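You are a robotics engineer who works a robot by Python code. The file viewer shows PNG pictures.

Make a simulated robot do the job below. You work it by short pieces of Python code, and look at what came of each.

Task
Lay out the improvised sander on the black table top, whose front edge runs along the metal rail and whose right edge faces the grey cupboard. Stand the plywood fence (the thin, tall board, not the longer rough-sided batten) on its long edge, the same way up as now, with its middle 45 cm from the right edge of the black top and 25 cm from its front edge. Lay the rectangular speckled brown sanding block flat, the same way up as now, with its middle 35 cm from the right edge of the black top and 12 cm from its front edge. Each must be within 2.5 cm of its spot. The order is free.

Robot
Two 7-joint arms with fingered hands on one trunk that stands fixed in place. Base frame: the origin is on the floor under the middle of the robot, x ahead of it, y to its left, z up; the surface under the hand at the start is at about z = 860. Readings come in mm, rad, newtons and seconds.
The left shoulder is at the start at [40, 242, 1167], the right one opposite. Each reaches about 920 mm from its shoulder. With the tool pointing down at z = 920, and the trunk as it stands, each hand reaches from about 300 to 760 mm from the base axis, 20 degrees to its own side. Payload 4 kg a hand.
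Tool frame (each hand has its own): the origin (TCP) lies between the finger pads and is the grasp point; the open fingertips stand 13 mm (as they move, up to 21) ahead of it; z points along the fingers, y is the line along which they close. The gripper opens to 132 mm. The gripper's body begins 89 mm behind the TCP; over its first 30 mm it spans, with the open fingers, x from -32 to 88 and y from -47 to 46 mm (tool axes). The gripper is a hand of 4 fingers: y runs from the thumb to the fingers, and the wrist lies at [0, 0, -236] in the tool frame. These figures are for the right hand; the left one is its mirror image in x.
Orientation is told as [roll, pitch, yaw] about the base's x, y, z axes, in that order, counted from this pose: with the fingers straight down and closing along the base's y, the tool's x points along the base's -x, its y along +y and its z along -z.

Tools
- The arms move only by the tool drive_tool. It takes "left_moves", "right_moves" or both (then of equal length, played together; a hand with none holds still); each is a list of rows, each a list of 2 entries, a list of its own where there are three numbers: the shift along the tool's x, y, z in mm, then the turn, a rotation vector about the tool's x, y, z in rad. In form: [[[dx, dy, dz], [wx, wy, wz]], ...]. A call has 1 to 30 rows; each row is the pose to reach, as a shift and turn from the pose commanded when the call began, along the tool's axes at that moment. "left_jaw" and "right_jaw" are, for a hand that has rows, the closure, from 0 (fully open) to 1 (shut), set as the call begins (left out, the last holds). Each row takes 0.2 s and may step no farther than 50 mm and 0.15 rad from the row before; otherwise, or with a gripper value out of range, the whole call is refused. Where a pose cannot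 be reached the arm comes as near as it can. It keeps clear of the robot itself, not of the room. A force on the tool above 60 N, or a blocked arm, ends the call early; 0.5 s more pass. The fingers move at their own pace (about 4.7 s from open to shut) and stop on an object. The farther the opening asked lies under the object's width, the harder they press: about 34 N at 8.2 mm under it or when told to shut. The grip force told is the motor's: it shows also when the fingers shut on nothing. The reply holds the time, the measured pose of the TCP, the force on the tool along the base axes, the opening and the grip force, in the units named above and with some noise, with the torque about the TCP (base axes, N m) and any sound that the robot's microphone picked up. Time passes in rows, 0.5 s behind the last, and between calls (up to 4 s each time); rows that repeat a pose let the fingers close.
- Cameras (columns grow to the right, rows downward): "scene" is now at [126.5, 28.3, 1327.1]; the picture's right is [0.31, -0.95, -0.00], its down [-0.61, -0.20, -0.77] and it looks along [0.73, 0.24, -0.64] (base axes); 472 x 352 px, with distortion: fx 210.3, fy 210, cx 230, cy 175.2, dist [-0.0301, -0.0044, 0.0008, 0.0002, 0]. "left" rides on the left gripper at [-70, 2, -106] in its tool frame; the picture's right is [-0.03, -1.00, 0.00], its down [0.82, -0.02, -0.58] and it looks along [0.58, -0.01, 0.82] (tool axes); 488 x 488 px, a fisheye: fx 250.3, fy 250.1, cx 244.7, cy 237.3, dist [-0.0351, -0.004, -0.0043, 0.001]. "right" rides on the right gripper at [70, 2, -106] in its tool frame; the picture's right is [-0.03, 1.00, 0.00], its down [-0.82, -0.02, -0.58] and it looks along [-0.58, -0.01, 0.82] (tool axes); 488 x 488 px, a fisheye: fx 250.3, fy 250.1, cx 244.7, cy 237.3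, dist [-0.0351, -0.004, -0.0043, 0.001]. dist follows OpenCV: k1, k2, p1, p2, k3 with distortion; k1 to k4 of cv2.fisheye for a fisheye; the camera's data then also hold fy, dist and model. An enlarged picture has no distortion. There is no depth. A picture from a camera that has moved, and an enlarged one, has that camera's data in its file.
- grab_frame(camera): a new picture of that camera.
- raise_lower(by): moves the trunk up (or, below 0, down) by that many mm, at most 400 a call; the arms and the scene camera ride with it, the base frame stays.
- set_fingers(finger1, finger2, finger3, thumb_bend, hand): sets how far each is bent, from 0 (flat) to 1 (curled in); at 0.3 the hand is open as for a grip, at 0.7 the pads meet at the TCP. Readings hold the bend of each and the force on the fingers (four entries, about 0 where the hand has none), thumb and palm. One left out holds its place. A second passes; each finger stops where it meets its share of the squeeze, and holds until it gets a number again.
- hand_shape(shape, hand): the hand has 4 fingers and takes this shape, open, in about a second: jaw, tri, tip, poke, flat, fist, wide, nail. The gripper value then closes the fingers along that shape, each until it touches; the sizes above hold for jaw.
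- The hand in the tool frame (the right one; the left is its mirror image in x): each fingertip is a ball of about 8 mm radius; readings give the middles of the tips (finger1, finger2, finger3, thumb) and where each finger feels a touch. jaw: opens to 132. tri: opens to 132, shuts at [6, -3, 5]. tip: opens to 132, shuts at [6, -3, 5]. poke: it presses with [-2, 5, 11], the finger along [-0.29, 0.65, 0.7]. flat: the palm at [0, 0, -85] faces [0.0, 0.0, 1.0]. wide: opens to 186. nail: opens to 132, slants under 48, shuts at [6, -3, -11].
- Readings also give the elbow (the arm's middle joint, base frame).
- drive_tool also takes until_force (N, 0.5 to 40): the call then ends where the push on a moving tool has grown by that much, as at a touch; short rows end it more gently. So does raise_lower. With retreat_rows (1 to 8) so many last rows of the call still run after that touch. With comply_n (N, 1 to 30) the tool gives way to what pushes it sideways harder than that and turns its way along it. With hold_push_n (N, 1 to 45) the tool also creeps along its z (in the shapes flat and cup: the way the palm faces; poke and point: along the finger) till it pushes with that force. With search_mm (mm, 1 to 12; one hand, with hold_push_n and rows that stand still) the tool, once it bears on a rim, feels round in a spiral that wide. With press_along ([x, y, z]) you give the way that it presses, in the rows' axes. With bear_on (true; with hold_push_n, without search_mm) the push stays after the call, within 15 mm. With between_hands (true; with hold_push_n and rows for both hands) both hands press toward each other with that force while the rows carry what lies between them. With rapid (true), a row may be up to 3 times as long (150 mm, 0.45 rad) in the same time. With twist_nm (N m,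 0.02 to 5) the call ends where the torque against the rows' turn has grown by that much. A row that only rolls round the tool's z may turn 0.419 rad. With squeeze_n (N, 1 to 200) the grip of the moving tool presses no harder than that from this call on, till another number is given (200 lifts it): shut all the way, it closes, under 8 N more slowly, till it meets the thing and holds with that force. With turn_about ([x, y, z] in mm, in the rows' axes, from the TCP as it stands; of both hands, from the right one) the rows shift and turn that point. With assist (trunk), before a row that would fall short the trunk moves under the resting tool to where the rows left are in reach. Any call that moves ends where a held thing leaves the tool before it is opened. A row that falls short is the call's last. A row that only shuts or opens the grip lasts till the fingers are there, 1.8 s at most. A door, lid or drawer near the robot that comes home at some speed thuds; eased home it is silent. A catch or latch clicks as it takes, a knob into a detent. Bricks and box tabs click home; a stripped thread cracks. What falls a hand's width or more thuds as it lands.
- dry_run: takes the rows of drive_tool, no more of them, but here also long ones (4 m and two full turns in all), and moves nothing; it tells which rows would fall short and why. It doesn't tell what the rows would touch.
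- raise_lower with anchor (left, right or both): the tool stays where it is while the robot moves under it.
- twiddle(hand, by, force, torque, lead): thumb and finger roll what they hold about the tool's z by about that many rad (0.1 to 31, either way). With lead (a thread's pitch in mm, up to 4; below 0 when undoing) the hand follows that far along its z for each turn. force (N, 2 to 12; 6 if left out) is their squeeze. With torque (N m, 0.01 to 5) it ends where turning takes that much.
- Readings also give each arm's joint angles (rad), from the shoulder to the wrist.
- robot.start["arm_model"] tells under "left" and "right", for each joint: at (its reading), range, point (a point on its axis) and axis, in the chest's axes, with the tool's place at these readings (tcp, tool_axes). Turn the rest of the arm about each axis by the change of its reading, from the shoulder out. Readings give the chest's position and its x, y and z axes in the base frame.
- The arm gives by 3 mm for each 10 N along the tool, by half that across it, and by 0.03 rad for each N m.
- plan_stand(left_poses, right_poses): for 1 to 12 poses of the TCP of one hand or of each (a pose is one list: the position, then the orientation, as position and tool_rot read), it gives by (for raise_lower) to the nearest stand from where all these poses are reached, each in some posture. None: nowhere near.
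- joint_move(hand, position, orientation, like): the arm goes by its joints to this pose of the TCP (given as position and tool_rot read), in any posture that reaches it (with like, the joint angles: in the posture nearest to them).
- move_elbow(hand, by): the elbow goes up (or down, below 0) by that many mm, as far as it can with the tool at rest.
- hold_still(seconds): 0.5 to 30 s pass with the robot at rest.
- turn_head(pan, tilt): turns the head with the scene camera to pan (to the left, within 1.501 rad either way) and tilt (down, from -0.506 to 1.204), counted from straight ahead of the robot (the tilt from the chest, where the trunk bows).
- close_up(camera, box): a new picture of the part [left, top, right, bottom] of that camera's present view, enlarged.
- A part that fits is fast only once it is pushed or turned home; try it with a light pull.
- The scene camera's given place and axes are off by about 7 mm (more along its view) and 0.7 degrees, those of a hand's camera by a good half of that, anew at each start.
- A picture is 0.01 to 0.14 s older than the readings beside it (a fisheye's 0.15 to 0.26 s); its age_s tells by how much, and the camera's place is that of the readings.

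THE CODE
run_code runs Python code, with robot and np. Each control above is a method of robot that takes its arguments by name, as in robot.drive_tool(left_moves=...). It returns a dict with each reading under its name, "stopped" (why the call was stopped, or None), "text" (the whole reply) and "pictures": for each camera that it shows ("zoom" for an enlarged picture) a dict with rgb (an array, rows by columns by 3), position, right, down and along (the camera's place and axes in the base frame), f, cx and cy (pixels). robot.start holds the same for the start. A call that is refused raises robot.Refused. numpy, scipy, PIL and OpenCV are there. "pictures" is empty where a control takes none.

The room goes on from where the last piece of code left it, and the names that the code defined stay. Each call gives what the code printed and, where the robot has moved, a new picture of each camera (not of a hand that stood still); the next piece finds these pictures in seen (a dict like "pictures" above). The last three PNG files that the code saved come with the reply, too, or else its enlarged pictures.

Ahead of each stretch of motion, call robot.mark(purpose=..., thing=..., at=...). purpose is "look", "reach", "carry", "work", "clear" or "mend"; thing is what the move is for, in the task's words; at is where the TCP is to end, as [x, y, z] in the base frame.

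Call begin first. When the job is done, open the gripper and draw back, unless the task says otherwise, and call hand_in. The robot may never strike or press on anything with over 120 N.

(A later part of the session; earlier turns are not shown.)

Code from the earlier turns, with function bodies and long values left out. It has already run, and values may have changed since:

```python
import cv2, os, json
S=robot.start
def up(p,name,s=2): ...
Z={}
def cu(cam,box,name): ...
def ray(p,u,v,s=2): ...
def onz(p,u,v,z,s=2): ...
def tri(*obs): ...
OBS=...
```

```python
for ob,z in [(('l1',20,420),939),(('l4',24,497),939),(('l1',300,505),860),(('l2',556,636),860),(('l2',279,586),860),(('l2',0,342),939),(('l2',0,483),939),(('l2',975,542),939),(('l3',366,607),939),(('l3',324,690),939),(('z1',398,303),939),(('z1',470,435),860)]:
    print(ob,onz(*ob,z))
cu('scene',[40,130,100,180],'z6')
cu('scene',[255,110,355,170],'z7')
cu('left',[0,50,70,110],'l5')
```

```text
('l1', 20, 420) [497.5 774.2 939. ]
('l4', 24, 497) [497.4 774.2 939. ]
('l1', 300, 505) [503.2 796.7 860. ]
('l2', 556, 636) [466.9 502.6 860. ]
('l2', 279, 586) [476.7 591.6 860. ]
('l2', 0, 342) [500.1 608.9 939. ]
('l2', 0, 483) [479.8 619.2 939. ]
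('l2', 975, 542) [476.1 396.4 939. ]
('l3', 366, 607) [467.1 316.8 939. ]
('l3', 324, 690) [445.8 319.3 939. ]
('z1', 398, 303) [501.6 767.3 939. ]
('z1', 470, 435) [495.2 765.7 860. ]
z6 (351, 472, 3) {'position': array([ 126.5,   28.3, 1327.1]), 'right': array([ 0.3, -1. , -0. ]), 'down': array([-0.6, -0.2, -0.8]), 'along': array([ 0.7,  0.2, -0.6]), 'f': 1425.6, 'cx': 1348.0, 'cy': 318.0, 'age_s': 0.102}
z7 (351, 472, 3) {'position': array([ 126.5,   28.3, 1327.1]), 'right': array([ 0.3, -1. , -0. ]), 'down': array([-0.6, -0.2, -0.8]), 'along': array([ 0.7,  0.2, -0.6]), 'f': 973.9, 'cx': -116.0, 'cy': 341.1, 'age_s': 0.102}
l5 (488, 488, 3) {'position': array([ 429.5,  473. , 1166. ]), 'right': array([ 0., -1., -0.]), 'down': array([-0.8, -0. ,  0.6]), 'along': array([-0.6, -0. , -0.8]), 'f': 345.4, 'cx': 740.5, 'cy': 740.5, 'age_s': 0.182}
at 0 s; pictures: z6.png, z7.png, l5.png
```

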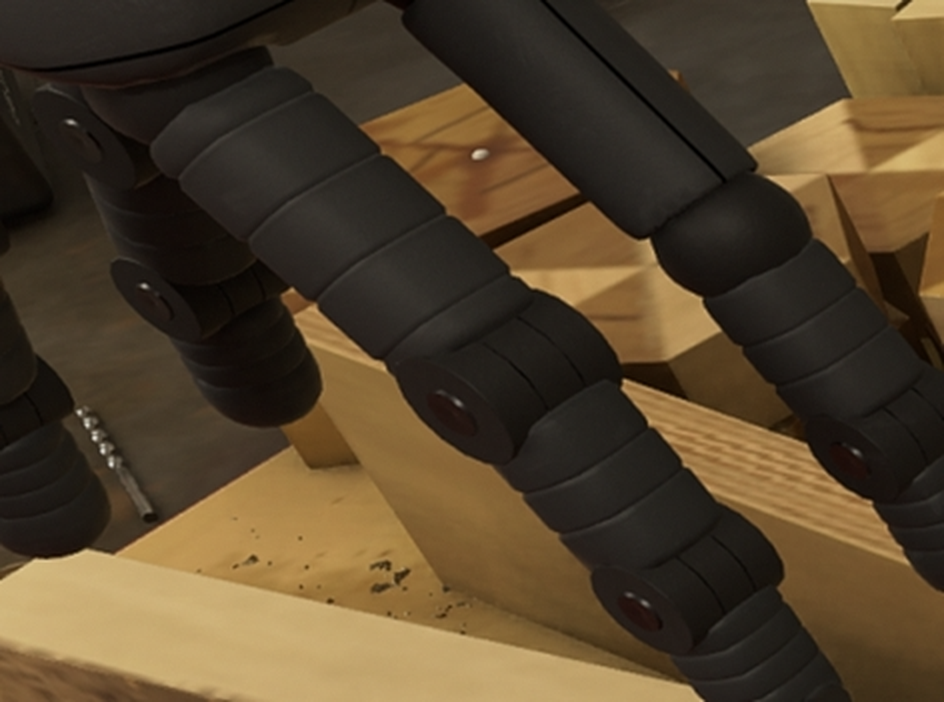

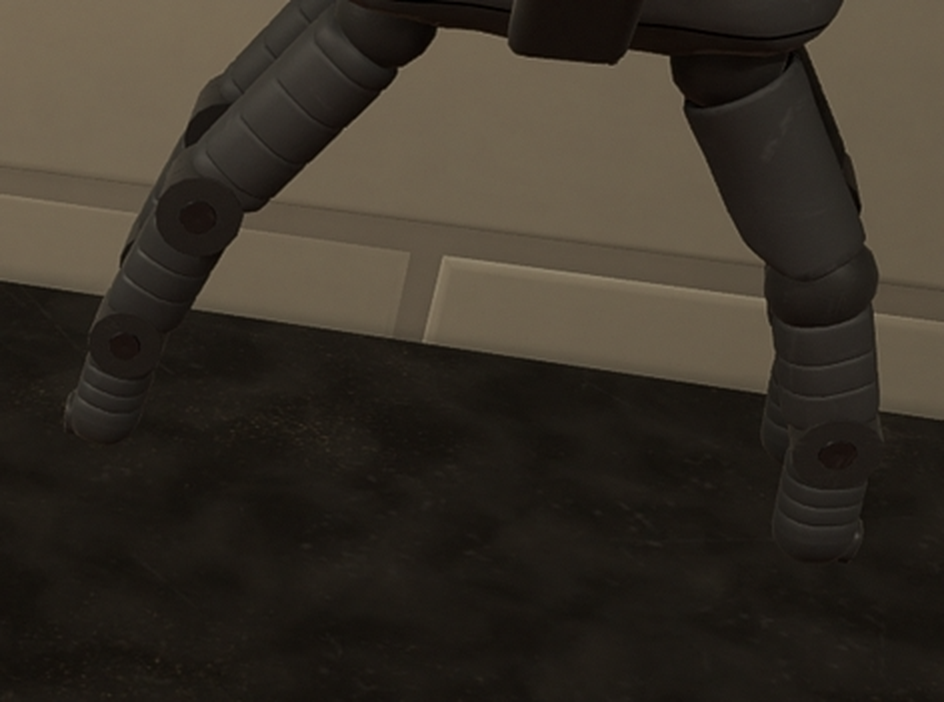

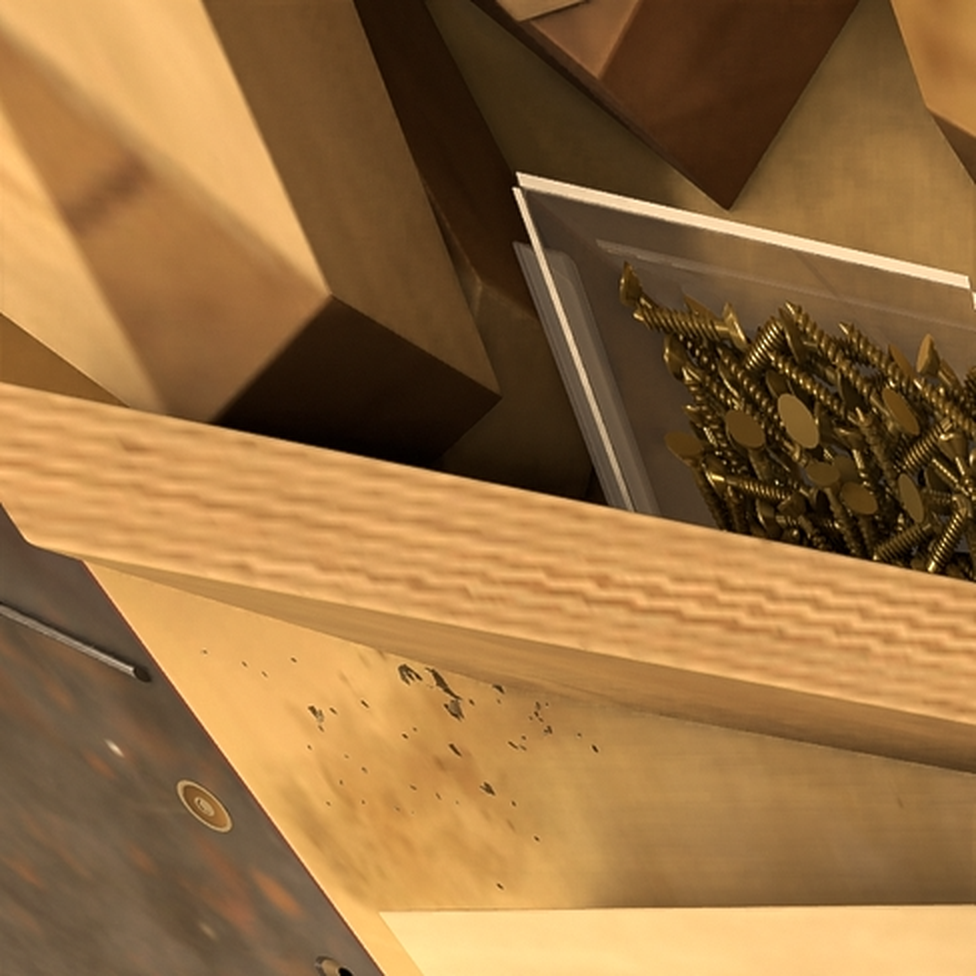

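```python
from scipy.optimize import least_squares
from scipy.spatial.transform import Rotation as Rot
def camof(n): return {'z':'scene','r':'right','l':'left'}[n[0]]
CAL={c:np.zeros(6) for c in ('scene','right','left')}
def pose(p,c,cal=None):
    e=(cal or CAL)[c]
    R=np.array([p['right'],p['down'],p['along']]).T
    U,_,Vt=np.linalg.svd(R);R=U@Vt
    return np.array(p['position'])+R@e[:3], R@Rot.from_rotvec(e[3:]).as_matrix()
def proj(n,X,cal=None,s=2):
    p=Z[n];o,R=pose(p,camof(n),cal);q=R.T@(np.array(X,float)-o)
    if p.get('model')=='fisheye':
        r=np.hypot(q[0],q[1]);th=np.arctan2(r,q[2]);k=p['dist'];td=th*(1+k[0]*th**2+k[1]*th**4+k[2]*th**6+k[3]*th**8)
        u=p['f']*td*q[0]/r+p['cx'];v=p['fy']*td*q[1]/r+p['cy']
    elif p.get('model')=='radial':
        K=np.array([[p['f'],0,p['cx']],[0,p['fy'],p['cy']],[0,0,1.]])
        u,v=cv2.projectPoints(q[None],np.zeros(3),np.zeros(3),K,np.array(p['dist']))[0][0,0]
    else:
        u=p['f']*q[0]/q[2]+p['cx'];v=p['f']*q[1]/q[2]+p['cy']
    return np.array([(u+.5)*s-.5,(v+.5)*s-.5])
def ray(n,u,v,s=2):
    p=Z[n];o,R=pose(p,camof(n))
    u=(u+.5)/s-.5; v=(v+.5)/s-.5
    if p.get('model'):
        K=np.array([[p['f'],0,p['cx']],[0,p['fy'],p['cy']],[0,0,1.]]);pt=np.array([[[u,v]]],float)
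        x,y=(cv2.fisheye.undistortPoints(pt,K,np.array(p['dist'])) if p['model']=='fisheye' else cv2.undistortPoints(pt,K,np.array(p['dist'])))[0,0]
    else: x=(u-p['cx'])/p['f']; y=(v-p['cy'])/p['f']
    d=R@np.array([x,y,1.]);return o,d/np.linalg.norm(d)
OBS['fence L top front']=[('z6',295,317),('l5',27,543)]
OBS['hex bottom a']=[('z2',670,443),('l2',882,139)]
OBS['hex bottom b']=[('z2',551,419),('l2',675,150)]
OBS['hex2 bottom']=[('z2',397,386),('l2',389,150)]
OBS['box corner']=[('z2',259,307),('l2',138,78),('r2',905,887)]
KNOWN=[(('z7',103,412),[512.5,78.4,1090.9]),(('z7',815,522),[512.5,-69.6,1090.9]),
(('z1',275,390),[342.1,543.2,1056.1]),(('z1',381,329),[378.1,543.2,1056.1]),(('z1',637,485),[342.1,395.2,1056.1]),(('z1',731,412),[378.1,395.2,1056.1])]
for ob,X in KNOWN: print(ob,proj(ob[0],X))
TABLE=['corner','mark','black FL','hex bottom a','hex bottom b','hex2 bottom']
SAME=[['batten top back','batten top front','batten L front','batten L back'],['fence tip top back','fence tip top front','fence L top front'],['block BL','block BR','block FL','block FR']]
def bundle(zsig=5):
    global CAL,P
    names=list(OBS);x0=np.concatenate([CAL['scene'],CAL['right'],CAL['left'],[860]]+[tri(*OBS[k])[0] for k in names])
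    def f(x):
        cal={'scene':x[:6],'right':x[6:12],'left':x[12:18]};zt=x[18];P=dict(zip(names,x[19:].reshape(-1,3)));r=[]
        r+=list(x[:6]/[4,4,7,.008,.008,.008])+list(x[6:12]/[2.5,2.5,4,.005,.005,.005])+list(x[12:18]/[2.5,2.5,4,.005,.005,.005])
        r.append((zt-860)/zsig)
        for k in names:
            for n,u,v in OBS[k]: r+=list((proj(n,P[k],cal)-[u,v])/(5 if k.startswith('block') or k in('mark','box corner') else 2))
        for (n,u,v),X in KNOWN: r+=list((proj(n,X,cal)-[u,v])/5)
        for k in TABLE: r.append((P[k][2]-zt)/.7)
        for g in SAME:
            m=np.mean([P[k][2] for k in g]); r+=[(P[k][2]-m)/.7 for k in g]
        return np.array(r)
    s=least_squares(f,x0,x_scale='jac',loss='soft_l1');x=s.x
    CAL={'scene':x[:6],'right':x[6:12],'left':x[12:18]};P=dict(zip(names,x[19:].reshape(-1,3)))
    print('cost',s.cost,'zt',x[18])
    for c in CAL: print(c,CAL[c][:3],np.degrees(CAL[c][3:]).round(2).tolist())
    for k in names: print(k,P[k],[ (proj(n,P[k])-[u,v]).round(0).tolist() for n,u,v in OBS[k]])
    for (n,u,v),X in KNOWN: print(proj(n,X)-[u,v],end=' ')
    return x[18]
ZT=bundle()
print()
for ob in [('z4',633,409),('z4',0,217),('z3',0,568),('z1',552,676),('r1',447,594),('r1',975,573),('r2',0,511),('r2',800,478),('l2',346,916),('l3',975,864),('z4',474,0),('z5',394,225),('z5',581,700),('r1',655,970)]: print(ob,onz(*ob,ZT))
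```

```text
('z7', 103, 412) [ 80.8 399.2]
('z7', 815, 522) [776.3 514.1]
('z1', 275, 390) [268.3 379.6]
('z1', 381, 329) [372.7 319.5]
('z1', 637, 485) [631.5 471.2]
('z1', 731, 412) [722.6 401. ]
cost 22.31310444742069 zt 860.4083065321956
scene [-0.5 -4.2  5.8] [-0.16, -0.5, 0.05]
right [-1.8  5.1 -2.7] [-0.07, -0.35, 0.01]
left [-0.   0.6 -1. ] [-0.22, -0.4, 0.1]
corner [ 380.6 -320.4  860.3] [[-0.0, -0.0], [-1.0, -0.0]]
batten top back [461.   93.5 912.7] [[-1.0, 1.0], [-1.0, -0.0], [1.0, -1.0]]
batten top front [428.5  92.4 913.2] [[1.0, 0.0], [0.0, 1.0], [-1.0, 0.0]]
fence tip top back [465.  318.8 940.9] [[1.0, -2.0], [0.0, -1.0], [-0.0, 0.0]]
fence tip top front [443.9 320.9 940.7] [[-0.0, -0.0], [0.0, 1.0], [1.0, 1.0]]
fence tip low back [464.4 318.3 923.8] [[-0.0, -0.0], [-0.0, -0.0]]
block BL [546.4 258.2 887. ] [[1.0, 0.0], [-2.0, 1.0], [-2.0, 0.0]]
block BR [546.  150.2 886.8] [[-1.0, 2.0], [2.0, 0.0], [1.0, 0.0]]
block FL [484.6 257.6 886.9] [[-1.0, 4.0], [1.0, -0.0], [0.0, -2.0]]
block FR [485.1 147.5 886.8] [[-2.0, -0.0], [0.0, 4.0], [2.0, 4.0]]
black FL [379.8 592.9 860.2] [[-3.0, -1.0], [2.0, -1.0]]
mark [ 382.5 -224.5  860.4] [[1.0, -1.0], [2.0, -1.0]]
batten L front [409.  790.7 912.5] [[1.0, -1.0], [-1.0, 2.0]]
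batten L back [440.3 792.  912.5] [[3.0, -0.0], [-1.0, 4.0]]
fence L top front [499.7 771.8 941.8] [[-4.0, 3.0], [1.0, -13.0]]
hex bottom a [561.5 416.3 860.6] [[1.0, -0.0], [-1.0, 0.0]]
hex bottom b [559.  468.8 860.7] [[1.0, 1.0], [-1.0, 0.0]]
hex2 bottom [557.8 541.7 860.4] [[-0.0, -0.0], [0.0, 0.0]]
box corner [551.7 588.1 894.2] [[4.0, -0.0], [-1.0, 1.0], [1.0, 1.0]]
[ 1.6 -3.9] [0.2 3.1] [ 0.6 -0.4] [-0.7 -0.5] [ 0.8 -2.4] [-1.4 -1.1] 
('z4', 633, 409) [ 380.4 -320.3  860.4]
('z4', 0, 217) [ 380.1 -132.3  860.4]
('z3', 0, 568) [379.1 290.  860.4]
('z1', 552, 676) [379.6 590.7 860.4]
('r1', 447, 594) [ 380.6 -320.   860.4]
('r1', 975, 573) [381.3 -88.6 860.4]
('r2', 0, 511) [380.9  58.  860.4]
('r2', 800, 478) [381.6 411.4 860.4]
('l2', 346, 916) [379.5 593.7 860.4]
('l3', 975, 864) [ 381.5 -130.3  860.4]
('z4', 474, 0) [ 530.8 -322.3  860.4]
('z5', 394, 225) [ 986.3 -322.7  860.4]
('z5', 581, 700) [ 623.7 -320.7  860.4]
('r1', 655, 970) [ 536.8 -321.2  860.4]
at 0 s; pictures: none, as the robot has not moved
```

```python
R0=np.diag([-1.,1,-1])
def Rt(rpy): return Rot.from_euler('xyz',rpy).as_matrix()@R0
CMD={h:(np.array(S[h+'_position'],float),Rt([0,0,0])) for h in ('left','right')}
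def rows_for(h,poses,frm=None):
    p0,Rc=frm or CMD[h]
    return [[(Rc.T@(np.array(p)-p0)).tolist(),Rot.from_matrix(Rc.T@R).as_rotvec().tolist()] for p,R in poses]
def ease(t): return t*t*(3-2*t)
def curve(h,ctrl,rpy,n,rot_span=(0,1),frm=None):
    # Bezier through control points, eased along arc length
    p0,Rc=frm or CMD[h];C=np.array([p0]+[np.array(c,float) for c in ctrl])
    def B(t):
        Q=C.copy()
        while len(Q)>1: Q=Q[:-1]*(1-t)+Q[1:]*t
        return Q[0]
    T=np.linspace(0,1,400);X=np.array([B(t) for t in T]);L=np.r_[0,np.cumsum(np.linalg.norm(np.diff(X,axis=0),axis=1))]
    w=Rot.from_matrix(Rc.T@Rt(rpy)).as_rotvec();out=[]
    for i in range(1,n+1):
        s=ease(i/n);t=np.interp(s*L[-1],L,T)
        a=ease(np.clip((i/n-rot_span[0])/(rot_span[1]-rot_span[0]),0,1))
        out.append((B(t),Rc@Rot.from_rotvec(w*a).as_matrix()))
    return out
def show(r,h):
    print('t',r['clock'],'stopped',r['stopped'])
    for k in ('position','tool_rot','force','moment','grip_width','grip_force','finger forces','fingertips','joint angles','elbow'): print(' ',k,r.get(h+'_'+k))
    for l in r['text'].splitlines():
        if not l.startswith(('left_','right_','clock','chest axes','head','trunk')): print('  |',l)
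def go(h,poses,jaw=None,**kw):
    a={h+'_moves':rows_for(h,poses)}
    if jaw is not None: a[h+'_jaw']=jaw
    r=robot.drive_tool(**a,**kw)
    CMD[h]=(np.array(poses[-1][0],float),poses[-1][1]) if not r['stopped'] else (np.array(r[h+'_position'],float),Rt(r[h+'_tool_rot']))
    show(r,h);return r
I=Rt([0,0,0])
print(robot.dry_run(right_moves=rows_for('right',[([515.5,203,960],I),([515.5,203,883],I),([515.5,203,930],I),([502,29,930],I),([500.5,29,883],I),([500,29,970],I),([440,-200,1040],I)]))['text'])
A=Rt([0,0,np.radians(83)]);Bq=Rt([0,0,np.pi/2])
print(robot.dry_run(left_moves=rows_for('left',[([489,600,1000],A),([489,600,923],A),([489,600,1030],A),([630,185,1020],Bq),([630,185,923],Bq),([630,185,1000],Bq),([450,380,1050],Bq)]))['text'])
```

```text
right hand would fall short: row 1, 2, 3 (row 1: the arm would meet the robot's body; short by 5.0 mm and 0.0 rad; another posture of the arm reaches the last pose; with assist the robot looks for a place from which the rows are in reach)
right fingertips at the last pose, as now bent (base frame): [[421.0, -126.0, 1036.0], [457.0, -126.0, 1036.0], [457.0, -274.0, 1036.0], [421.0, -274.0, 1036.0]]
every row is in reach
left fingertips at the last pose, as now bent (base frame): [[374.0, 399.0, 1045.0], [374.0, 363.0, 1045.0], [522.0, 363.0, 1045.0], [522.0, 399.0, 1045.0]]
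at 0 s; pictures: scene
```

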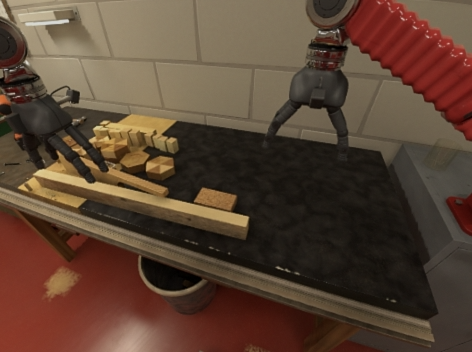

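```python
for rp in ([0,0,0],[0.03,0,0],[0.05,0,0],[0.08,0,0],[0,0.08,0],[0,-0.08,0]):
    R=Rt(rp)
    ps=curve('right',[[515.5,203,1060],[515.5,203,950]],rp,12)
    print(rp,robot.dry_run(right_moves=rows_for('right',ps+[([515.5,203,883],R),([515.5,203,930],R),([502,29,930],R),([500.5,29,883],R)]))['text'].splitlines()[0])
print(robot.dry_run(left_moves=rows_for('left',[([515.5,203,960],I),([515.5,203,883],I),([515.5,203,930],I),([502,29,930],I),([500.5,29,883],I),([500,29,970],I)]),right_moves=rows_for('right',[([440,-240,1050],I)]*6))['text'])
```

```text
[0, 0, 0] right hand would fall short: row 10, 11, 12, 13, 14 (row 10: the arm would meet the robot's body; short by 7.0 mm and 0.0 rad; another posture of the arm reaches the last pose; with assist the robot looks for a place from which the rows are in reach)
[0.03, 0, 0] every row is in reach
[0.05, 0, 0] every row is in reach
[0.08, 0, 0] every row is in reach
[0, 0.08, 0] right hand would fall short: row 9, 10, 11, 12, 13, 14 (row 9: the arm would meet the robot's body; short by 16.0 mm and 0.0 rad; another posture of the arm reaches the last pose; with assist the robot looks for a place from which the rows are in reach)
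[0, -0.08, 0] every row is in reach
every row is in reach
left fingertips at the last pose, as now bent (base frame): [[516.0, 104.0, 965.0], [480.0, 104.0, 965.0], [480.0, -44.0, 965.0], [516.0, -44.0, 965.0]]
right fingertips at the last pose, as now bent (base frame): [[421.0, -166.0, 1046.0], [457.0, -166.0, 1046.0], [457.0, -314.0, 1046.0], [421.0, -314.0, 1046.0]]
at 0 s; pictures: scene
```

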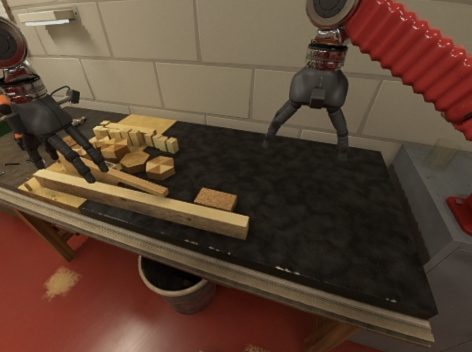

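```python
RB=[0.02,-0.05,0]
ps=curve('right',[[515.5,203,1060],[515.5,203,940]],RB,12)
t=robot.dry_run(right_moves=rows_for('right',ps+[([515.5,203,883],Rt(RB)),([515.5,203,930],Rt(RB))]))['text'];print(t)
if t.startswith('every'):
    robot.mark(purpose='reach',thing='sanding block',at=[515.5,203,883])
    r=go('right',ps,jaw=0)
    cu('right',[110,90,380,320],'r4')
    cu('scene',[160,130,280,240],'z8')
```

```text
every row is in reach
right fingertips at the last pose, as now bent (base frame): [[497.0, 277.0, 926.0], [533.0, 277.0, 928.0], [533.0, 129.0, 925.0], [497.0, 129.0, 923.0]]
t 3.5 stopped None
  position [514.5, 202.2, 942.5]
  tool_rot [0.016, -0.05, -0.004]
  force [0.2, 0.3, -0.2]
  moment [-0.01, 0.0, 0.0]
  grip_width 132.0
  grip_force 0.1
  finger forces [0.1, 0.0, 0.0, 0.1, 0.0, 0.0]
  fingertips [[18.5, 74.4, 5.5], [-17.6, 73.2, 4.8], [-17.5, -74.3, 5.2], [18.0, -74.1, 4.9]]
  joint angles [1.658, -0.332, -1.543, 0.899, 1.52, -1.566, -0.34]
  elbow [366.6, -98.4, 1171.7]
  | right joints allow a turn about the tool's z of: [3.316, -2.618]
  | chest position: [21.8, 1.0, 1167.6]
r4 (488, 488, 3) {'position': array([ 439.9,  202.2, 1043.5]), 'right': array([0., 1., 0.]), 'down': array([ 0.8, -0. ,  0.6]), 'along': array([ 0.6, -0. , -0.8]), 'f': 336.7, 'cx': 243.1, 'cy': 311.2, 'age_s': 0.212}
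z8 (351, 472, 3) {'position': array([ 126.3,   28.3, 1327.8]), 'right': array([ 0.3, -1. , -0. ]), 'down': array([-0.6, -0.2, -0.8]), 'along': array([ 0.7,  0.2, -0.6]), 'f': 665.7, 'cx': 268.0, 'cy': 144.1, 'age_s': 0.123}
at 3 s; pictures: scene, right, r4.png, z8.png
```

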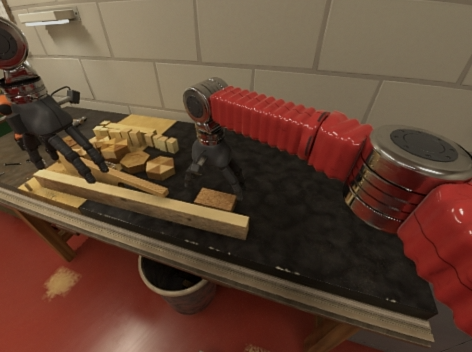

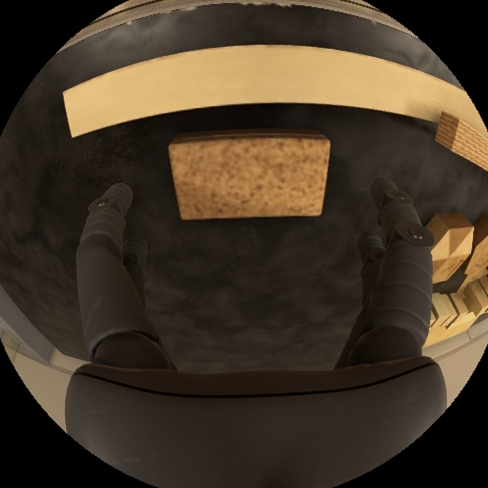

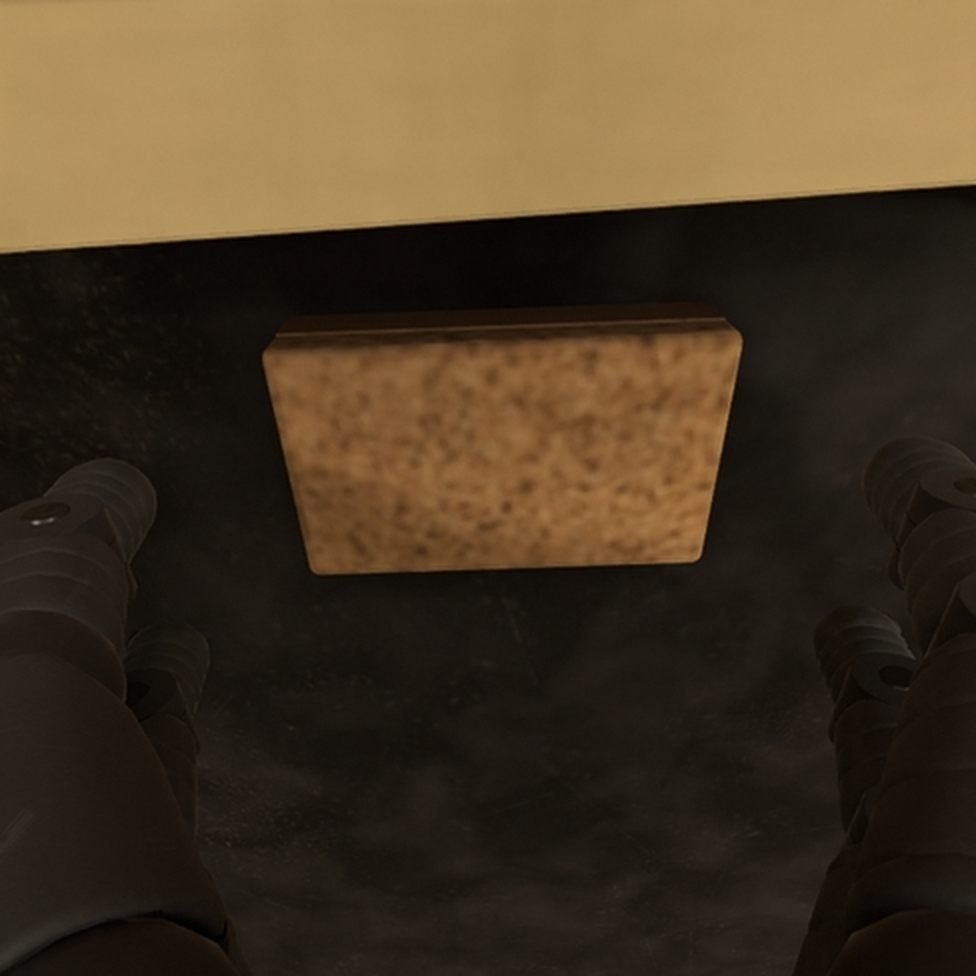

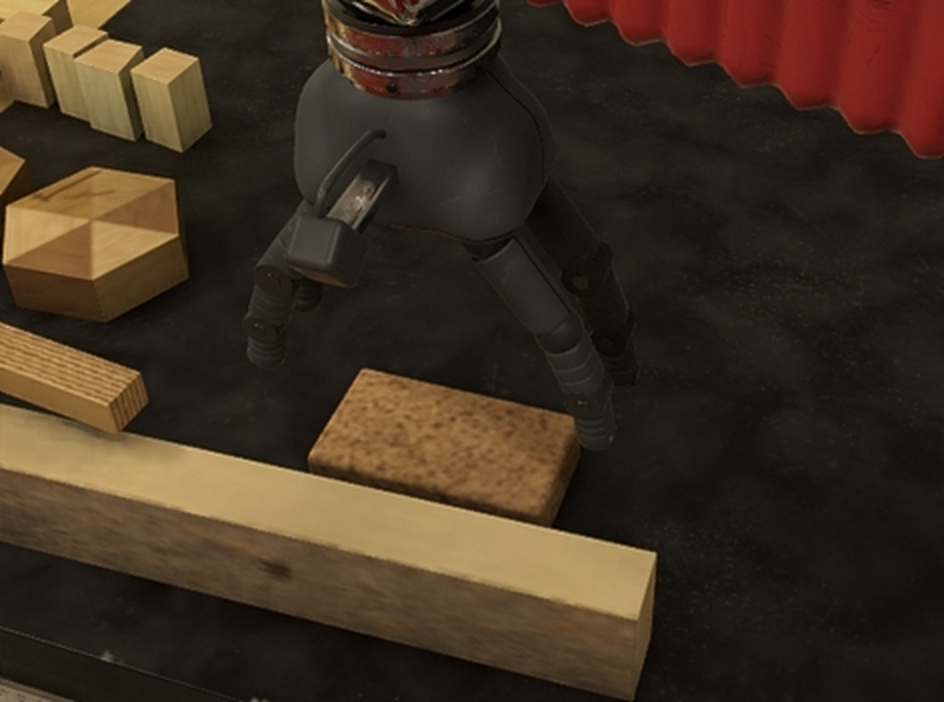

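```python
c=[onz('r4',*uv,886) for uv in [(262,353),(743,335),(701,561),(312,575)]]
print(np.array(c),np.mean(c,0))
print(onz('r4',290,317,860),onz('r4',708,302,860))
def tips(r,h): return np.array(r[h+'_position'])+np.array(r[h+'_fingertips'])@Rt(r[h+'_tool_rot']).T
for X in tips(r,'right'): print(X,proj('r4',X),proj('z8',X))
```

```text
[[488.1 148.6 886. ]
 [487.7 260.2 886. ]
 [549.7 260.9 886. ]
 [550.4 148.5 886. ]] [518.9 204.5 886. ]
[486.6 149.7 860. ] [486.4 258.9 860. ]
[496.5 276.8 937.3] [914.7 464.4] [266.4 350.5]
[532.6 275.4 939.8] [851.6 630. ] [305.2 295.3]
[532.  127.9 937. ] [154.2 640.6] [621.  370.3]
[496.5 128.3 935.5] [ 94.4 486.1] [596.6 430.3]
at 3 s; pictures: none, as the robot has not moved
```

```python
r=go('right',curve('right',[[516.5,203.8,882]],RB,6))
if not r['stopped']:
    r=go('right',[CMD['right']]*2,jaw=1,squeeze_n=15)
    Gb=r
```

```text
t 4.9 stopped None
  position [516.2, 203.8, 882.9]
  tool_rot [0.016, -0.05, -0.004]
  force [0.1, -0.4, 0.1]
  moment [0.01, 0.02, 0.03]
  grip_width 132.0
  grip_force 0.1
  finger forces [0.1, 0.0, 0.1, 0.0, 0.0, 0.0]
  fingertips [[18.5, 74.4, 5.5], [-17.6, 73.2, 4.8], [-17.5, -74.3, 5.2], [18.0, -74.1, 4.9]]
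  joint angles [1.576, -0.34, -1.616, 0.88, 1.491, -1.48, -0.344]
  elbow [366.5, -96.5, 1142.5]
  | right joints allow a turn about the tool's z of: [3.316, -2.618]
  | chest position: [22.1, -0.1, 1168.2]
t 6.8 stopped None
  position [516.7, 203.9, 882.8]
  tool_rot [0.014, -0.048, -0.004]
  force [-0.5, 1.0, -0.1]
  moment [-0.01, -0.01, -0.01]
  grip_width 106.3
  grip_force 14.9
  finger forces [13.1, 12.8, 13.1, 0.0, 12.5, 0.1]
  fingertips [[18.7, 59.1, 5.9], [-18.2, 59.2, 5.6], [-18.8, -60.3, 6.7], [18.9, -61.6, 6.3]]
  joint angles [1.576, -0.342, -1.616, 0.871, 1.491, -1.482, -0.349]
  elbow [364.9, -94.4, 1143.4]
  | right joints allow a turn about the tool's z of: [3.316, -2.618]
  | chest position: [22.1, -0.2, 1168.3]
at 7 s; pictures: scene, right
```

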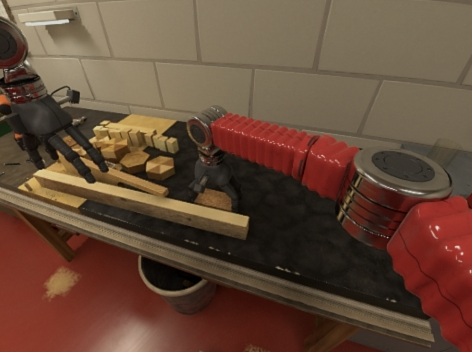

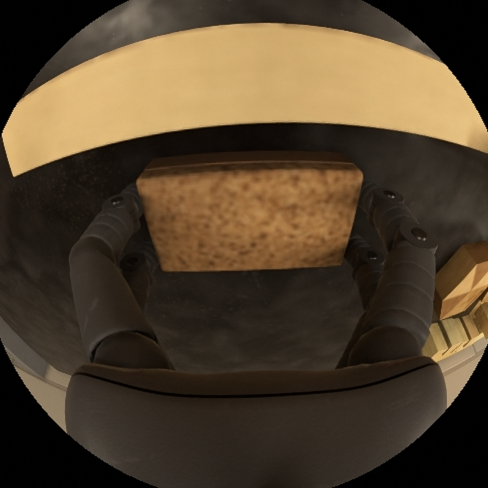

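```python
robot.mark(purpose='carry',thing='sanding block',at=[501,29,882])
r=go('right',curve('right',[[517,204,950],[520,110,935],[501,29,950],[501,29,889]],RB,12))
if not r['stopped'] and r['right_grip_width']>100:
    r=go('right',[([501,29,z],Rt(RB)) for z in (886,883.5,881.5,880)],until_force=3)
```

```text
t 9.6 stopped None
  position [499.8, 29.1, 890.2]
  tool_rot [0.018, -0.05, -0.002]
  force [-0.3, -0.7, 0.1]
  moment [-0.03, -0.01, 0.01]
  grip_width 105.7
  grip_force 14.6
  finger forces [12.9, 12.7, 13.1, 0.0, 12.6, 0.0]
  fingertips [[18.7, 59.1, 5.9], [-18.2, 59.2, 5.6], [-18.8, -60.3, 6.7], [18.9, -61.6, 6.3]]
  joint angles [1.595, 0.218, -1.611, 1.581, 1.471, -1.492, -0.201]
  elbow [392.4, -289.3, 1145.8]
  | right joints allow a turn about the tool's z of: [3.142, -2.793]
  | chest position: [22.1, -0.1, 1168.0]
t 11.2 stopped stopped in row 4 (right hand): the force on the tool changed by as much as was asked; the commanded pose now lies on the row's line, as far along as the tool got
  position [499.0, 28.2, 884.2]
  tool_rot [0.016, -0.048, -0.004]
  force [0.8, 0.4, -0.2]
  moment [-0.01, 0.02, -0.03]
  grip_width 105.7
  grip_force 15.5
  finger forces [13.1, 12.8, 13.0, 0.0, 12.8, 0.1]
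  fingertips [[18.7, 59.1, 5.9], [-18.2, 59.2, 5.6], [-18.8, -60.3, 6.7], [18.9, -61.6, 6.3]]
  joint angles [1.585, 0.216, -1.616, 1.58, 1.463, -1.487, -0.201]
  elbow [391.5, -288.0, 1145.3]
  | right joints allow a turn about the tool's z of: [3.316, -2.793]
  | chest position: [22.1, -0.2, 1167.9]
  | stopped in row 4 (right hand): the force on the tool changed by as much as was asked; the commanded pose now lies on the row's line, as far along as the tool got
at 11 s; pictures: scene, right
```

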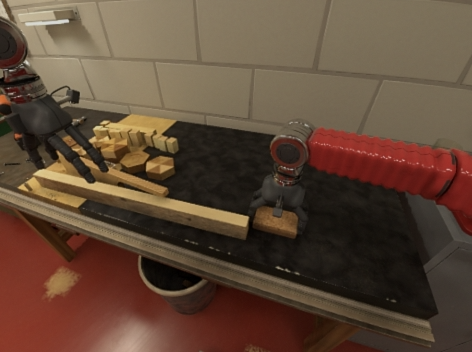

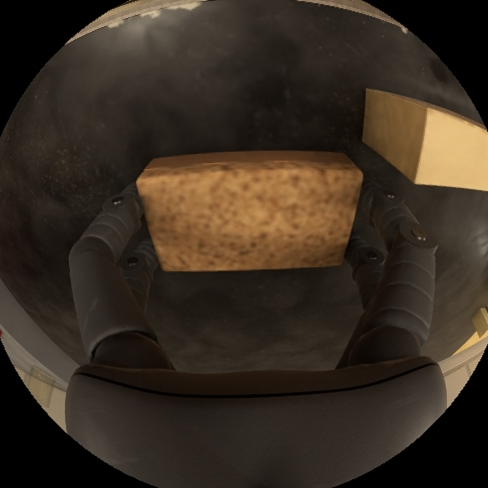

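```python
robot.mark(purpose='clear',thing='sanding block',at=[480,-90,1060])
r=go('right',[CMD['right']],jaw=0.03)
if r['right_grip_width']>120:
    r=go('right',curve('right',[[499,28,990],[495,10,1050],[480,-90,1060]],[0,0,0],10,rot_span=(.3,1)))
    cu('scene',[225,180,325,260],'z9')
    cu('right',[240,50,400,200],'r5')
    cu('right',[60,50,200,200],'r6')
```

```text
t 12.6 stopped None
  position [499.8, 28.2, 883.6]
  tool_rot [0.018, -0.05, -0.002]
  force [-0.4, -0.1, -0.3]
  moment [-0.03, 0.0, 0.02]
  grip_width 128.9
  grip_force 0.0
  finger forces [0.0, 0.0, 0.1, 0.0, 0.1, 0.0]
  fingertips [[17.8, 71.9, 4.8], [-18.7, 71.8, 4.8], [-17.7, -72.0, 5.5], [17.7, -72.3, 5.8]]
  joint angles [1.583, 0.216, -1.616, 1.578, 1.461, -1.485, -0.202]
  elbow [390.1, -286.1, 1141.5]
  | right joints allow a turn about the tool's z of: [3.316, -2.793]
  | chest position: [22.1, -0.2, 1168.0]
t 15.1 stopped None
  position [482.1, -90.3, 1058.6]
  tool_rot [0.006, -0.006, 0.001]
  force [0.2, -0.8, -0.8]
  moment [0.0, 0.02, 0.03]
  grip_width 129.0
  grip_force 0.1
  finger forces [0.0, 0.0, 0.1, 0.0, 0.0, 0.1]
  fingertips [[17.8, 71.9, 4.8], [-18.7, 71.8, 4.8], [-17.7, -72.0, 5.5], [17.7, -72.3, 5.8]]
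  joint angles [1.815, 0.51, -1.415, 1.758, 1.758, -1.765, -0.293]
  elbow [359.4, -387.7, 1227.2]
  | right joints allow a turn about the tool's z of: [3.316, -2.618]
  | chest position: [21.8, -0.1, 1168.7]
z9 (351, 472, 3) {'position': array([ 126.1,   28.4, 1327.6]), 'right': array([ 0.3, -1. ,  0. ]), 'down': array([-0.6, -0.2, -0.8]), 'along': array([ 0.7,  0.2, -0.6]), 'f': 911.2, 'cx': 38.6, 'cy': -21.0, 'age_s': 0.114}
r5 (488, 488, 3) {'position': array([ 410.9,  -89.3, 1164.6]), 'right': array([0., 1., 0.]), 'down': array([ 0.8, -0. ,  0.6]), 'along': array([ 0.6, -0. , -0.8]), 'f': 445.0, 'cx': 19.3, 'cy': 554.8, 'age_s': 0.203}
r6 (488, 488, 3) {'position': array([ 410.9,  -89.3, 1164.6]), 'right': array([0., 1., 0.]), 'down': array([ 0.8, -0. ,  0.6]), 'along': array([ 0.6, -0. , -0.8]), 'f': 377.0, 'cx': 546.9, 'cy': 545.2, 'age_s': 0.203}
at 15 s; pictures: scene, right, z9.png, r5.png, r6.png
```

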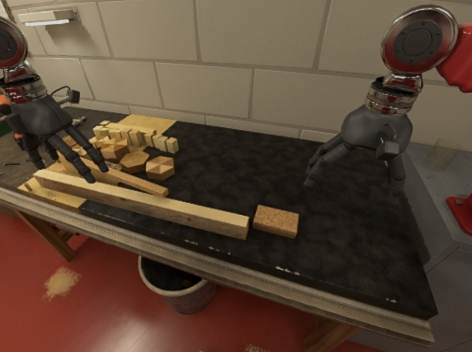

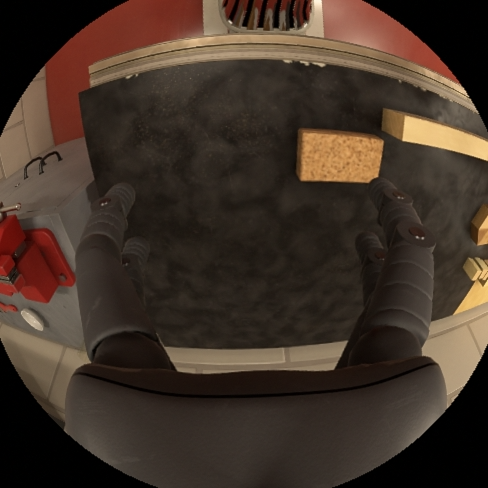

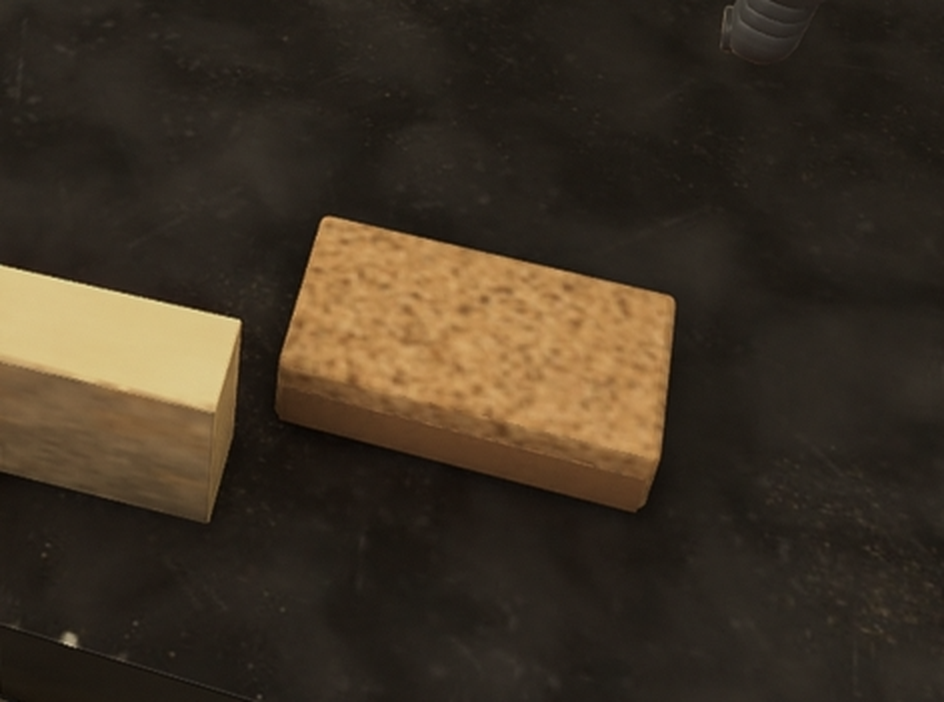

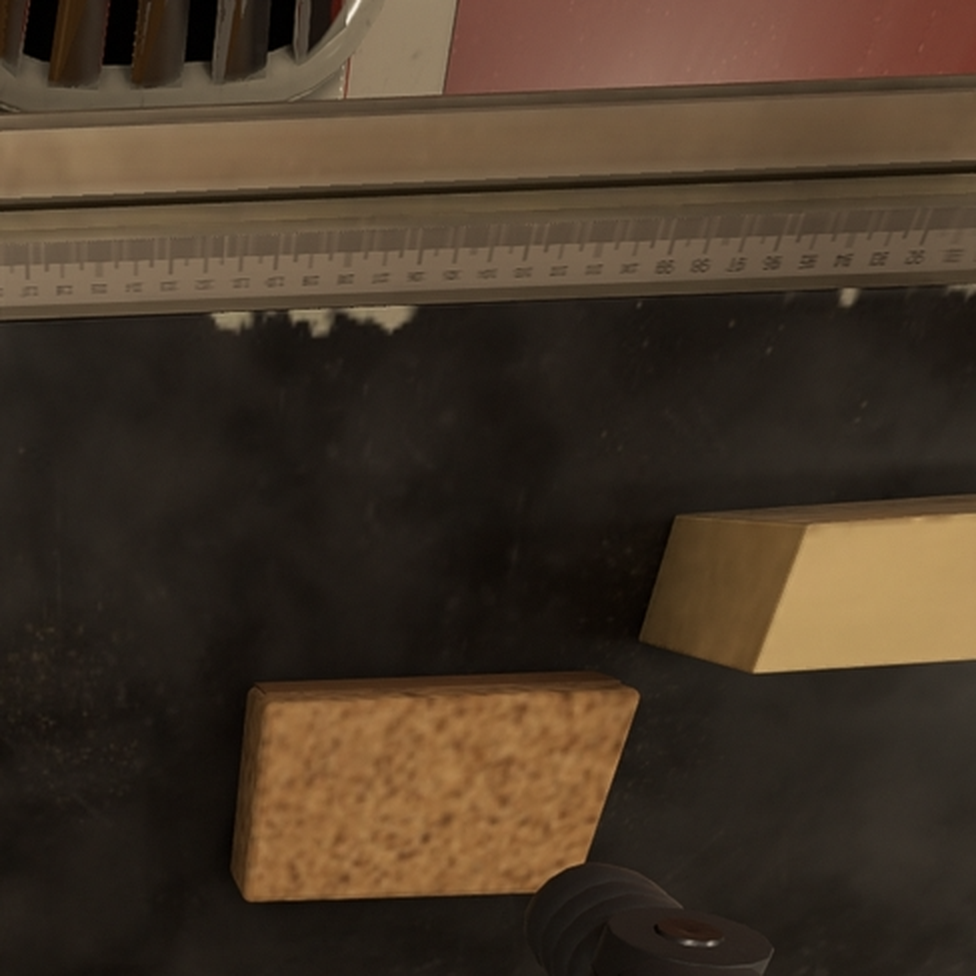

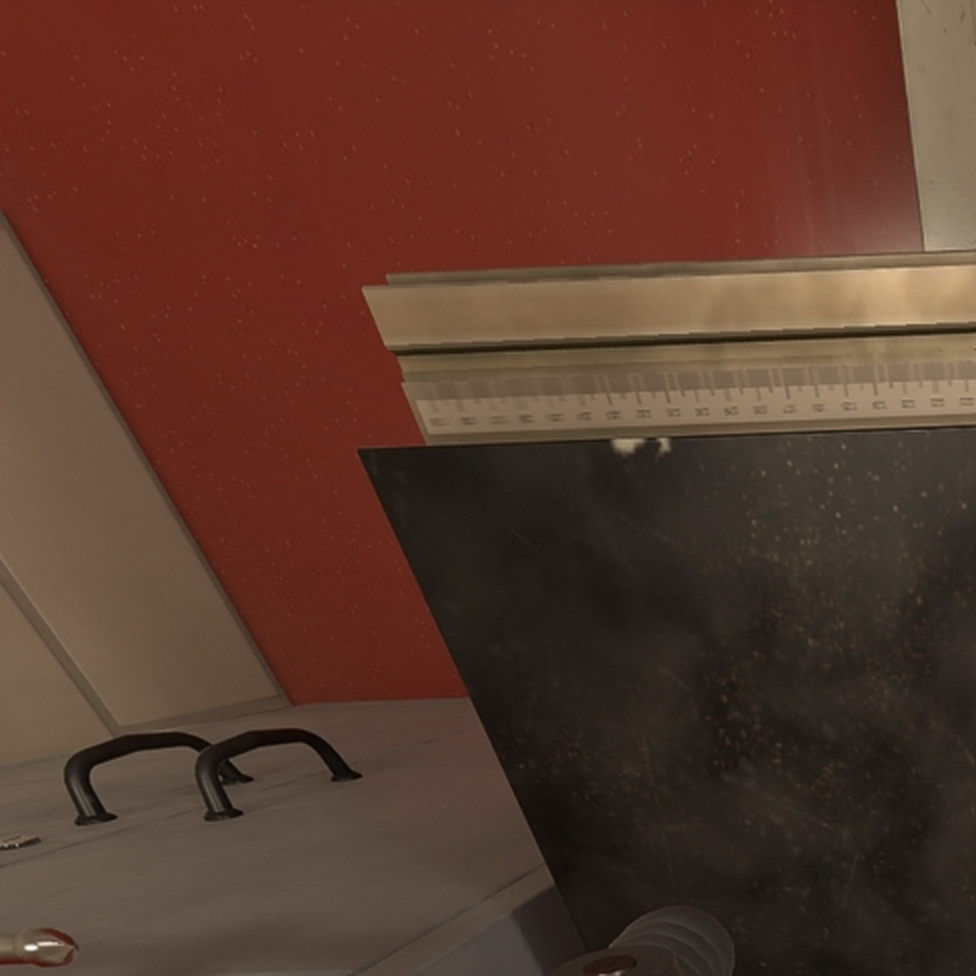

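```python
c=[onz('z9',*uv,886.5) for uv in [(324,215),(676,297),(659,460),(279,364)]];print(np.array(c),np.mean(c,0))
c=[onz('r5',*uv,886.5) for uv in [(246,902),(641,690)]];print(np.mean(c,0))
print(onz('r6',358,449,860),onz('r6',585,948,860),onz('r6',975,427,860),onz('r5',0,321,860),onz('r5',900,287,860))
RF=[0,0,np.radians(83)]
robot.mark(purpose='reach',thing='plywood fence',at=[489,600,925])
r=go('left',curve('left',[[440,560,1061],[489,600,1050],[489,600,985]],RF,16),jaw=0.64)
Z['lA']=robot.grab_frame(camera='left')['pictures']['left'];up(Z['lA'],'lA.png')
cu('left',[150,80,340,290],'l6')
cu('scene',[40,120,150,200],'z10')
Lr=r
```

```text
[[531.4  82.6 886.5]
 [531.8 -27.2 886.5]
 [470.3 -27.1 886.5]
 [469.6  82.5 886.5]] [500.8  27.7 886.5]
[501.4  30.5 886.5]
[ 380.9 -319.5  860. ] [ 550.1 -319.9  860. ] [ 381.2 -126.   860. ] [380.9 -99.2 860. ] [380.9 133.5 860. ]
t 18.8 stopped None
  position [487.3, 601.4, 983.2]
  tool_rot [0.002, 0.003, 1.444]
  force [-0.7, -0.5, -0.6]
  moment [0.05, -0.01, -0.02]
  grip_width 47.3
  grip_force 0.1
  finger forces [0.0, 0.0, 0.0, 0.0, 0.1, 0.1]
  fingertips [[-18.5, 31.4, 4.6], [17.1, 31.8, 5.2], [17.7, -31.6, 4.7], [-19.1, -32.5, 4.8]]
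  joint angles [1.274, 1.251, -0.883, 1.321, -1.77, 1.857, -0.127]
  elbow [170.9, 569.5, 1135.9]
  | left joints allow a turn about the tool's z of: [2.793, -3.142]
  | chest position: [21.4, -0.1, 1166.3]
l6 (488, 488, 3) {'position': array([ 495. ,  669.9, 1089.4]), 'right': array([ 1. , -0.1, -0. ]), 'down': array([-0.1, -0.8,  0.6]), 'along': array([-0.1, -0.6, -0.8]), 'f': 475.3, 'cx': 242.9, 'cy': 380.0, 'age_s': 0.165}
z10 (351, 472, 3) {'position': array([ 126.8,   28.3, 1326.4]), 'right': array([ 0.3, -1. , -0. ]), 'down': array([-0.6, -0.2, -0.8]), 'along': array([ 0.7,  0.2, -0.6]), 'f': 854.2, 'cx': 798.5, 'cy': 239.9, 'age_s': 0.118}
at 19 s; pictures: scene, left, lA.png, l6.png, z10.png
```

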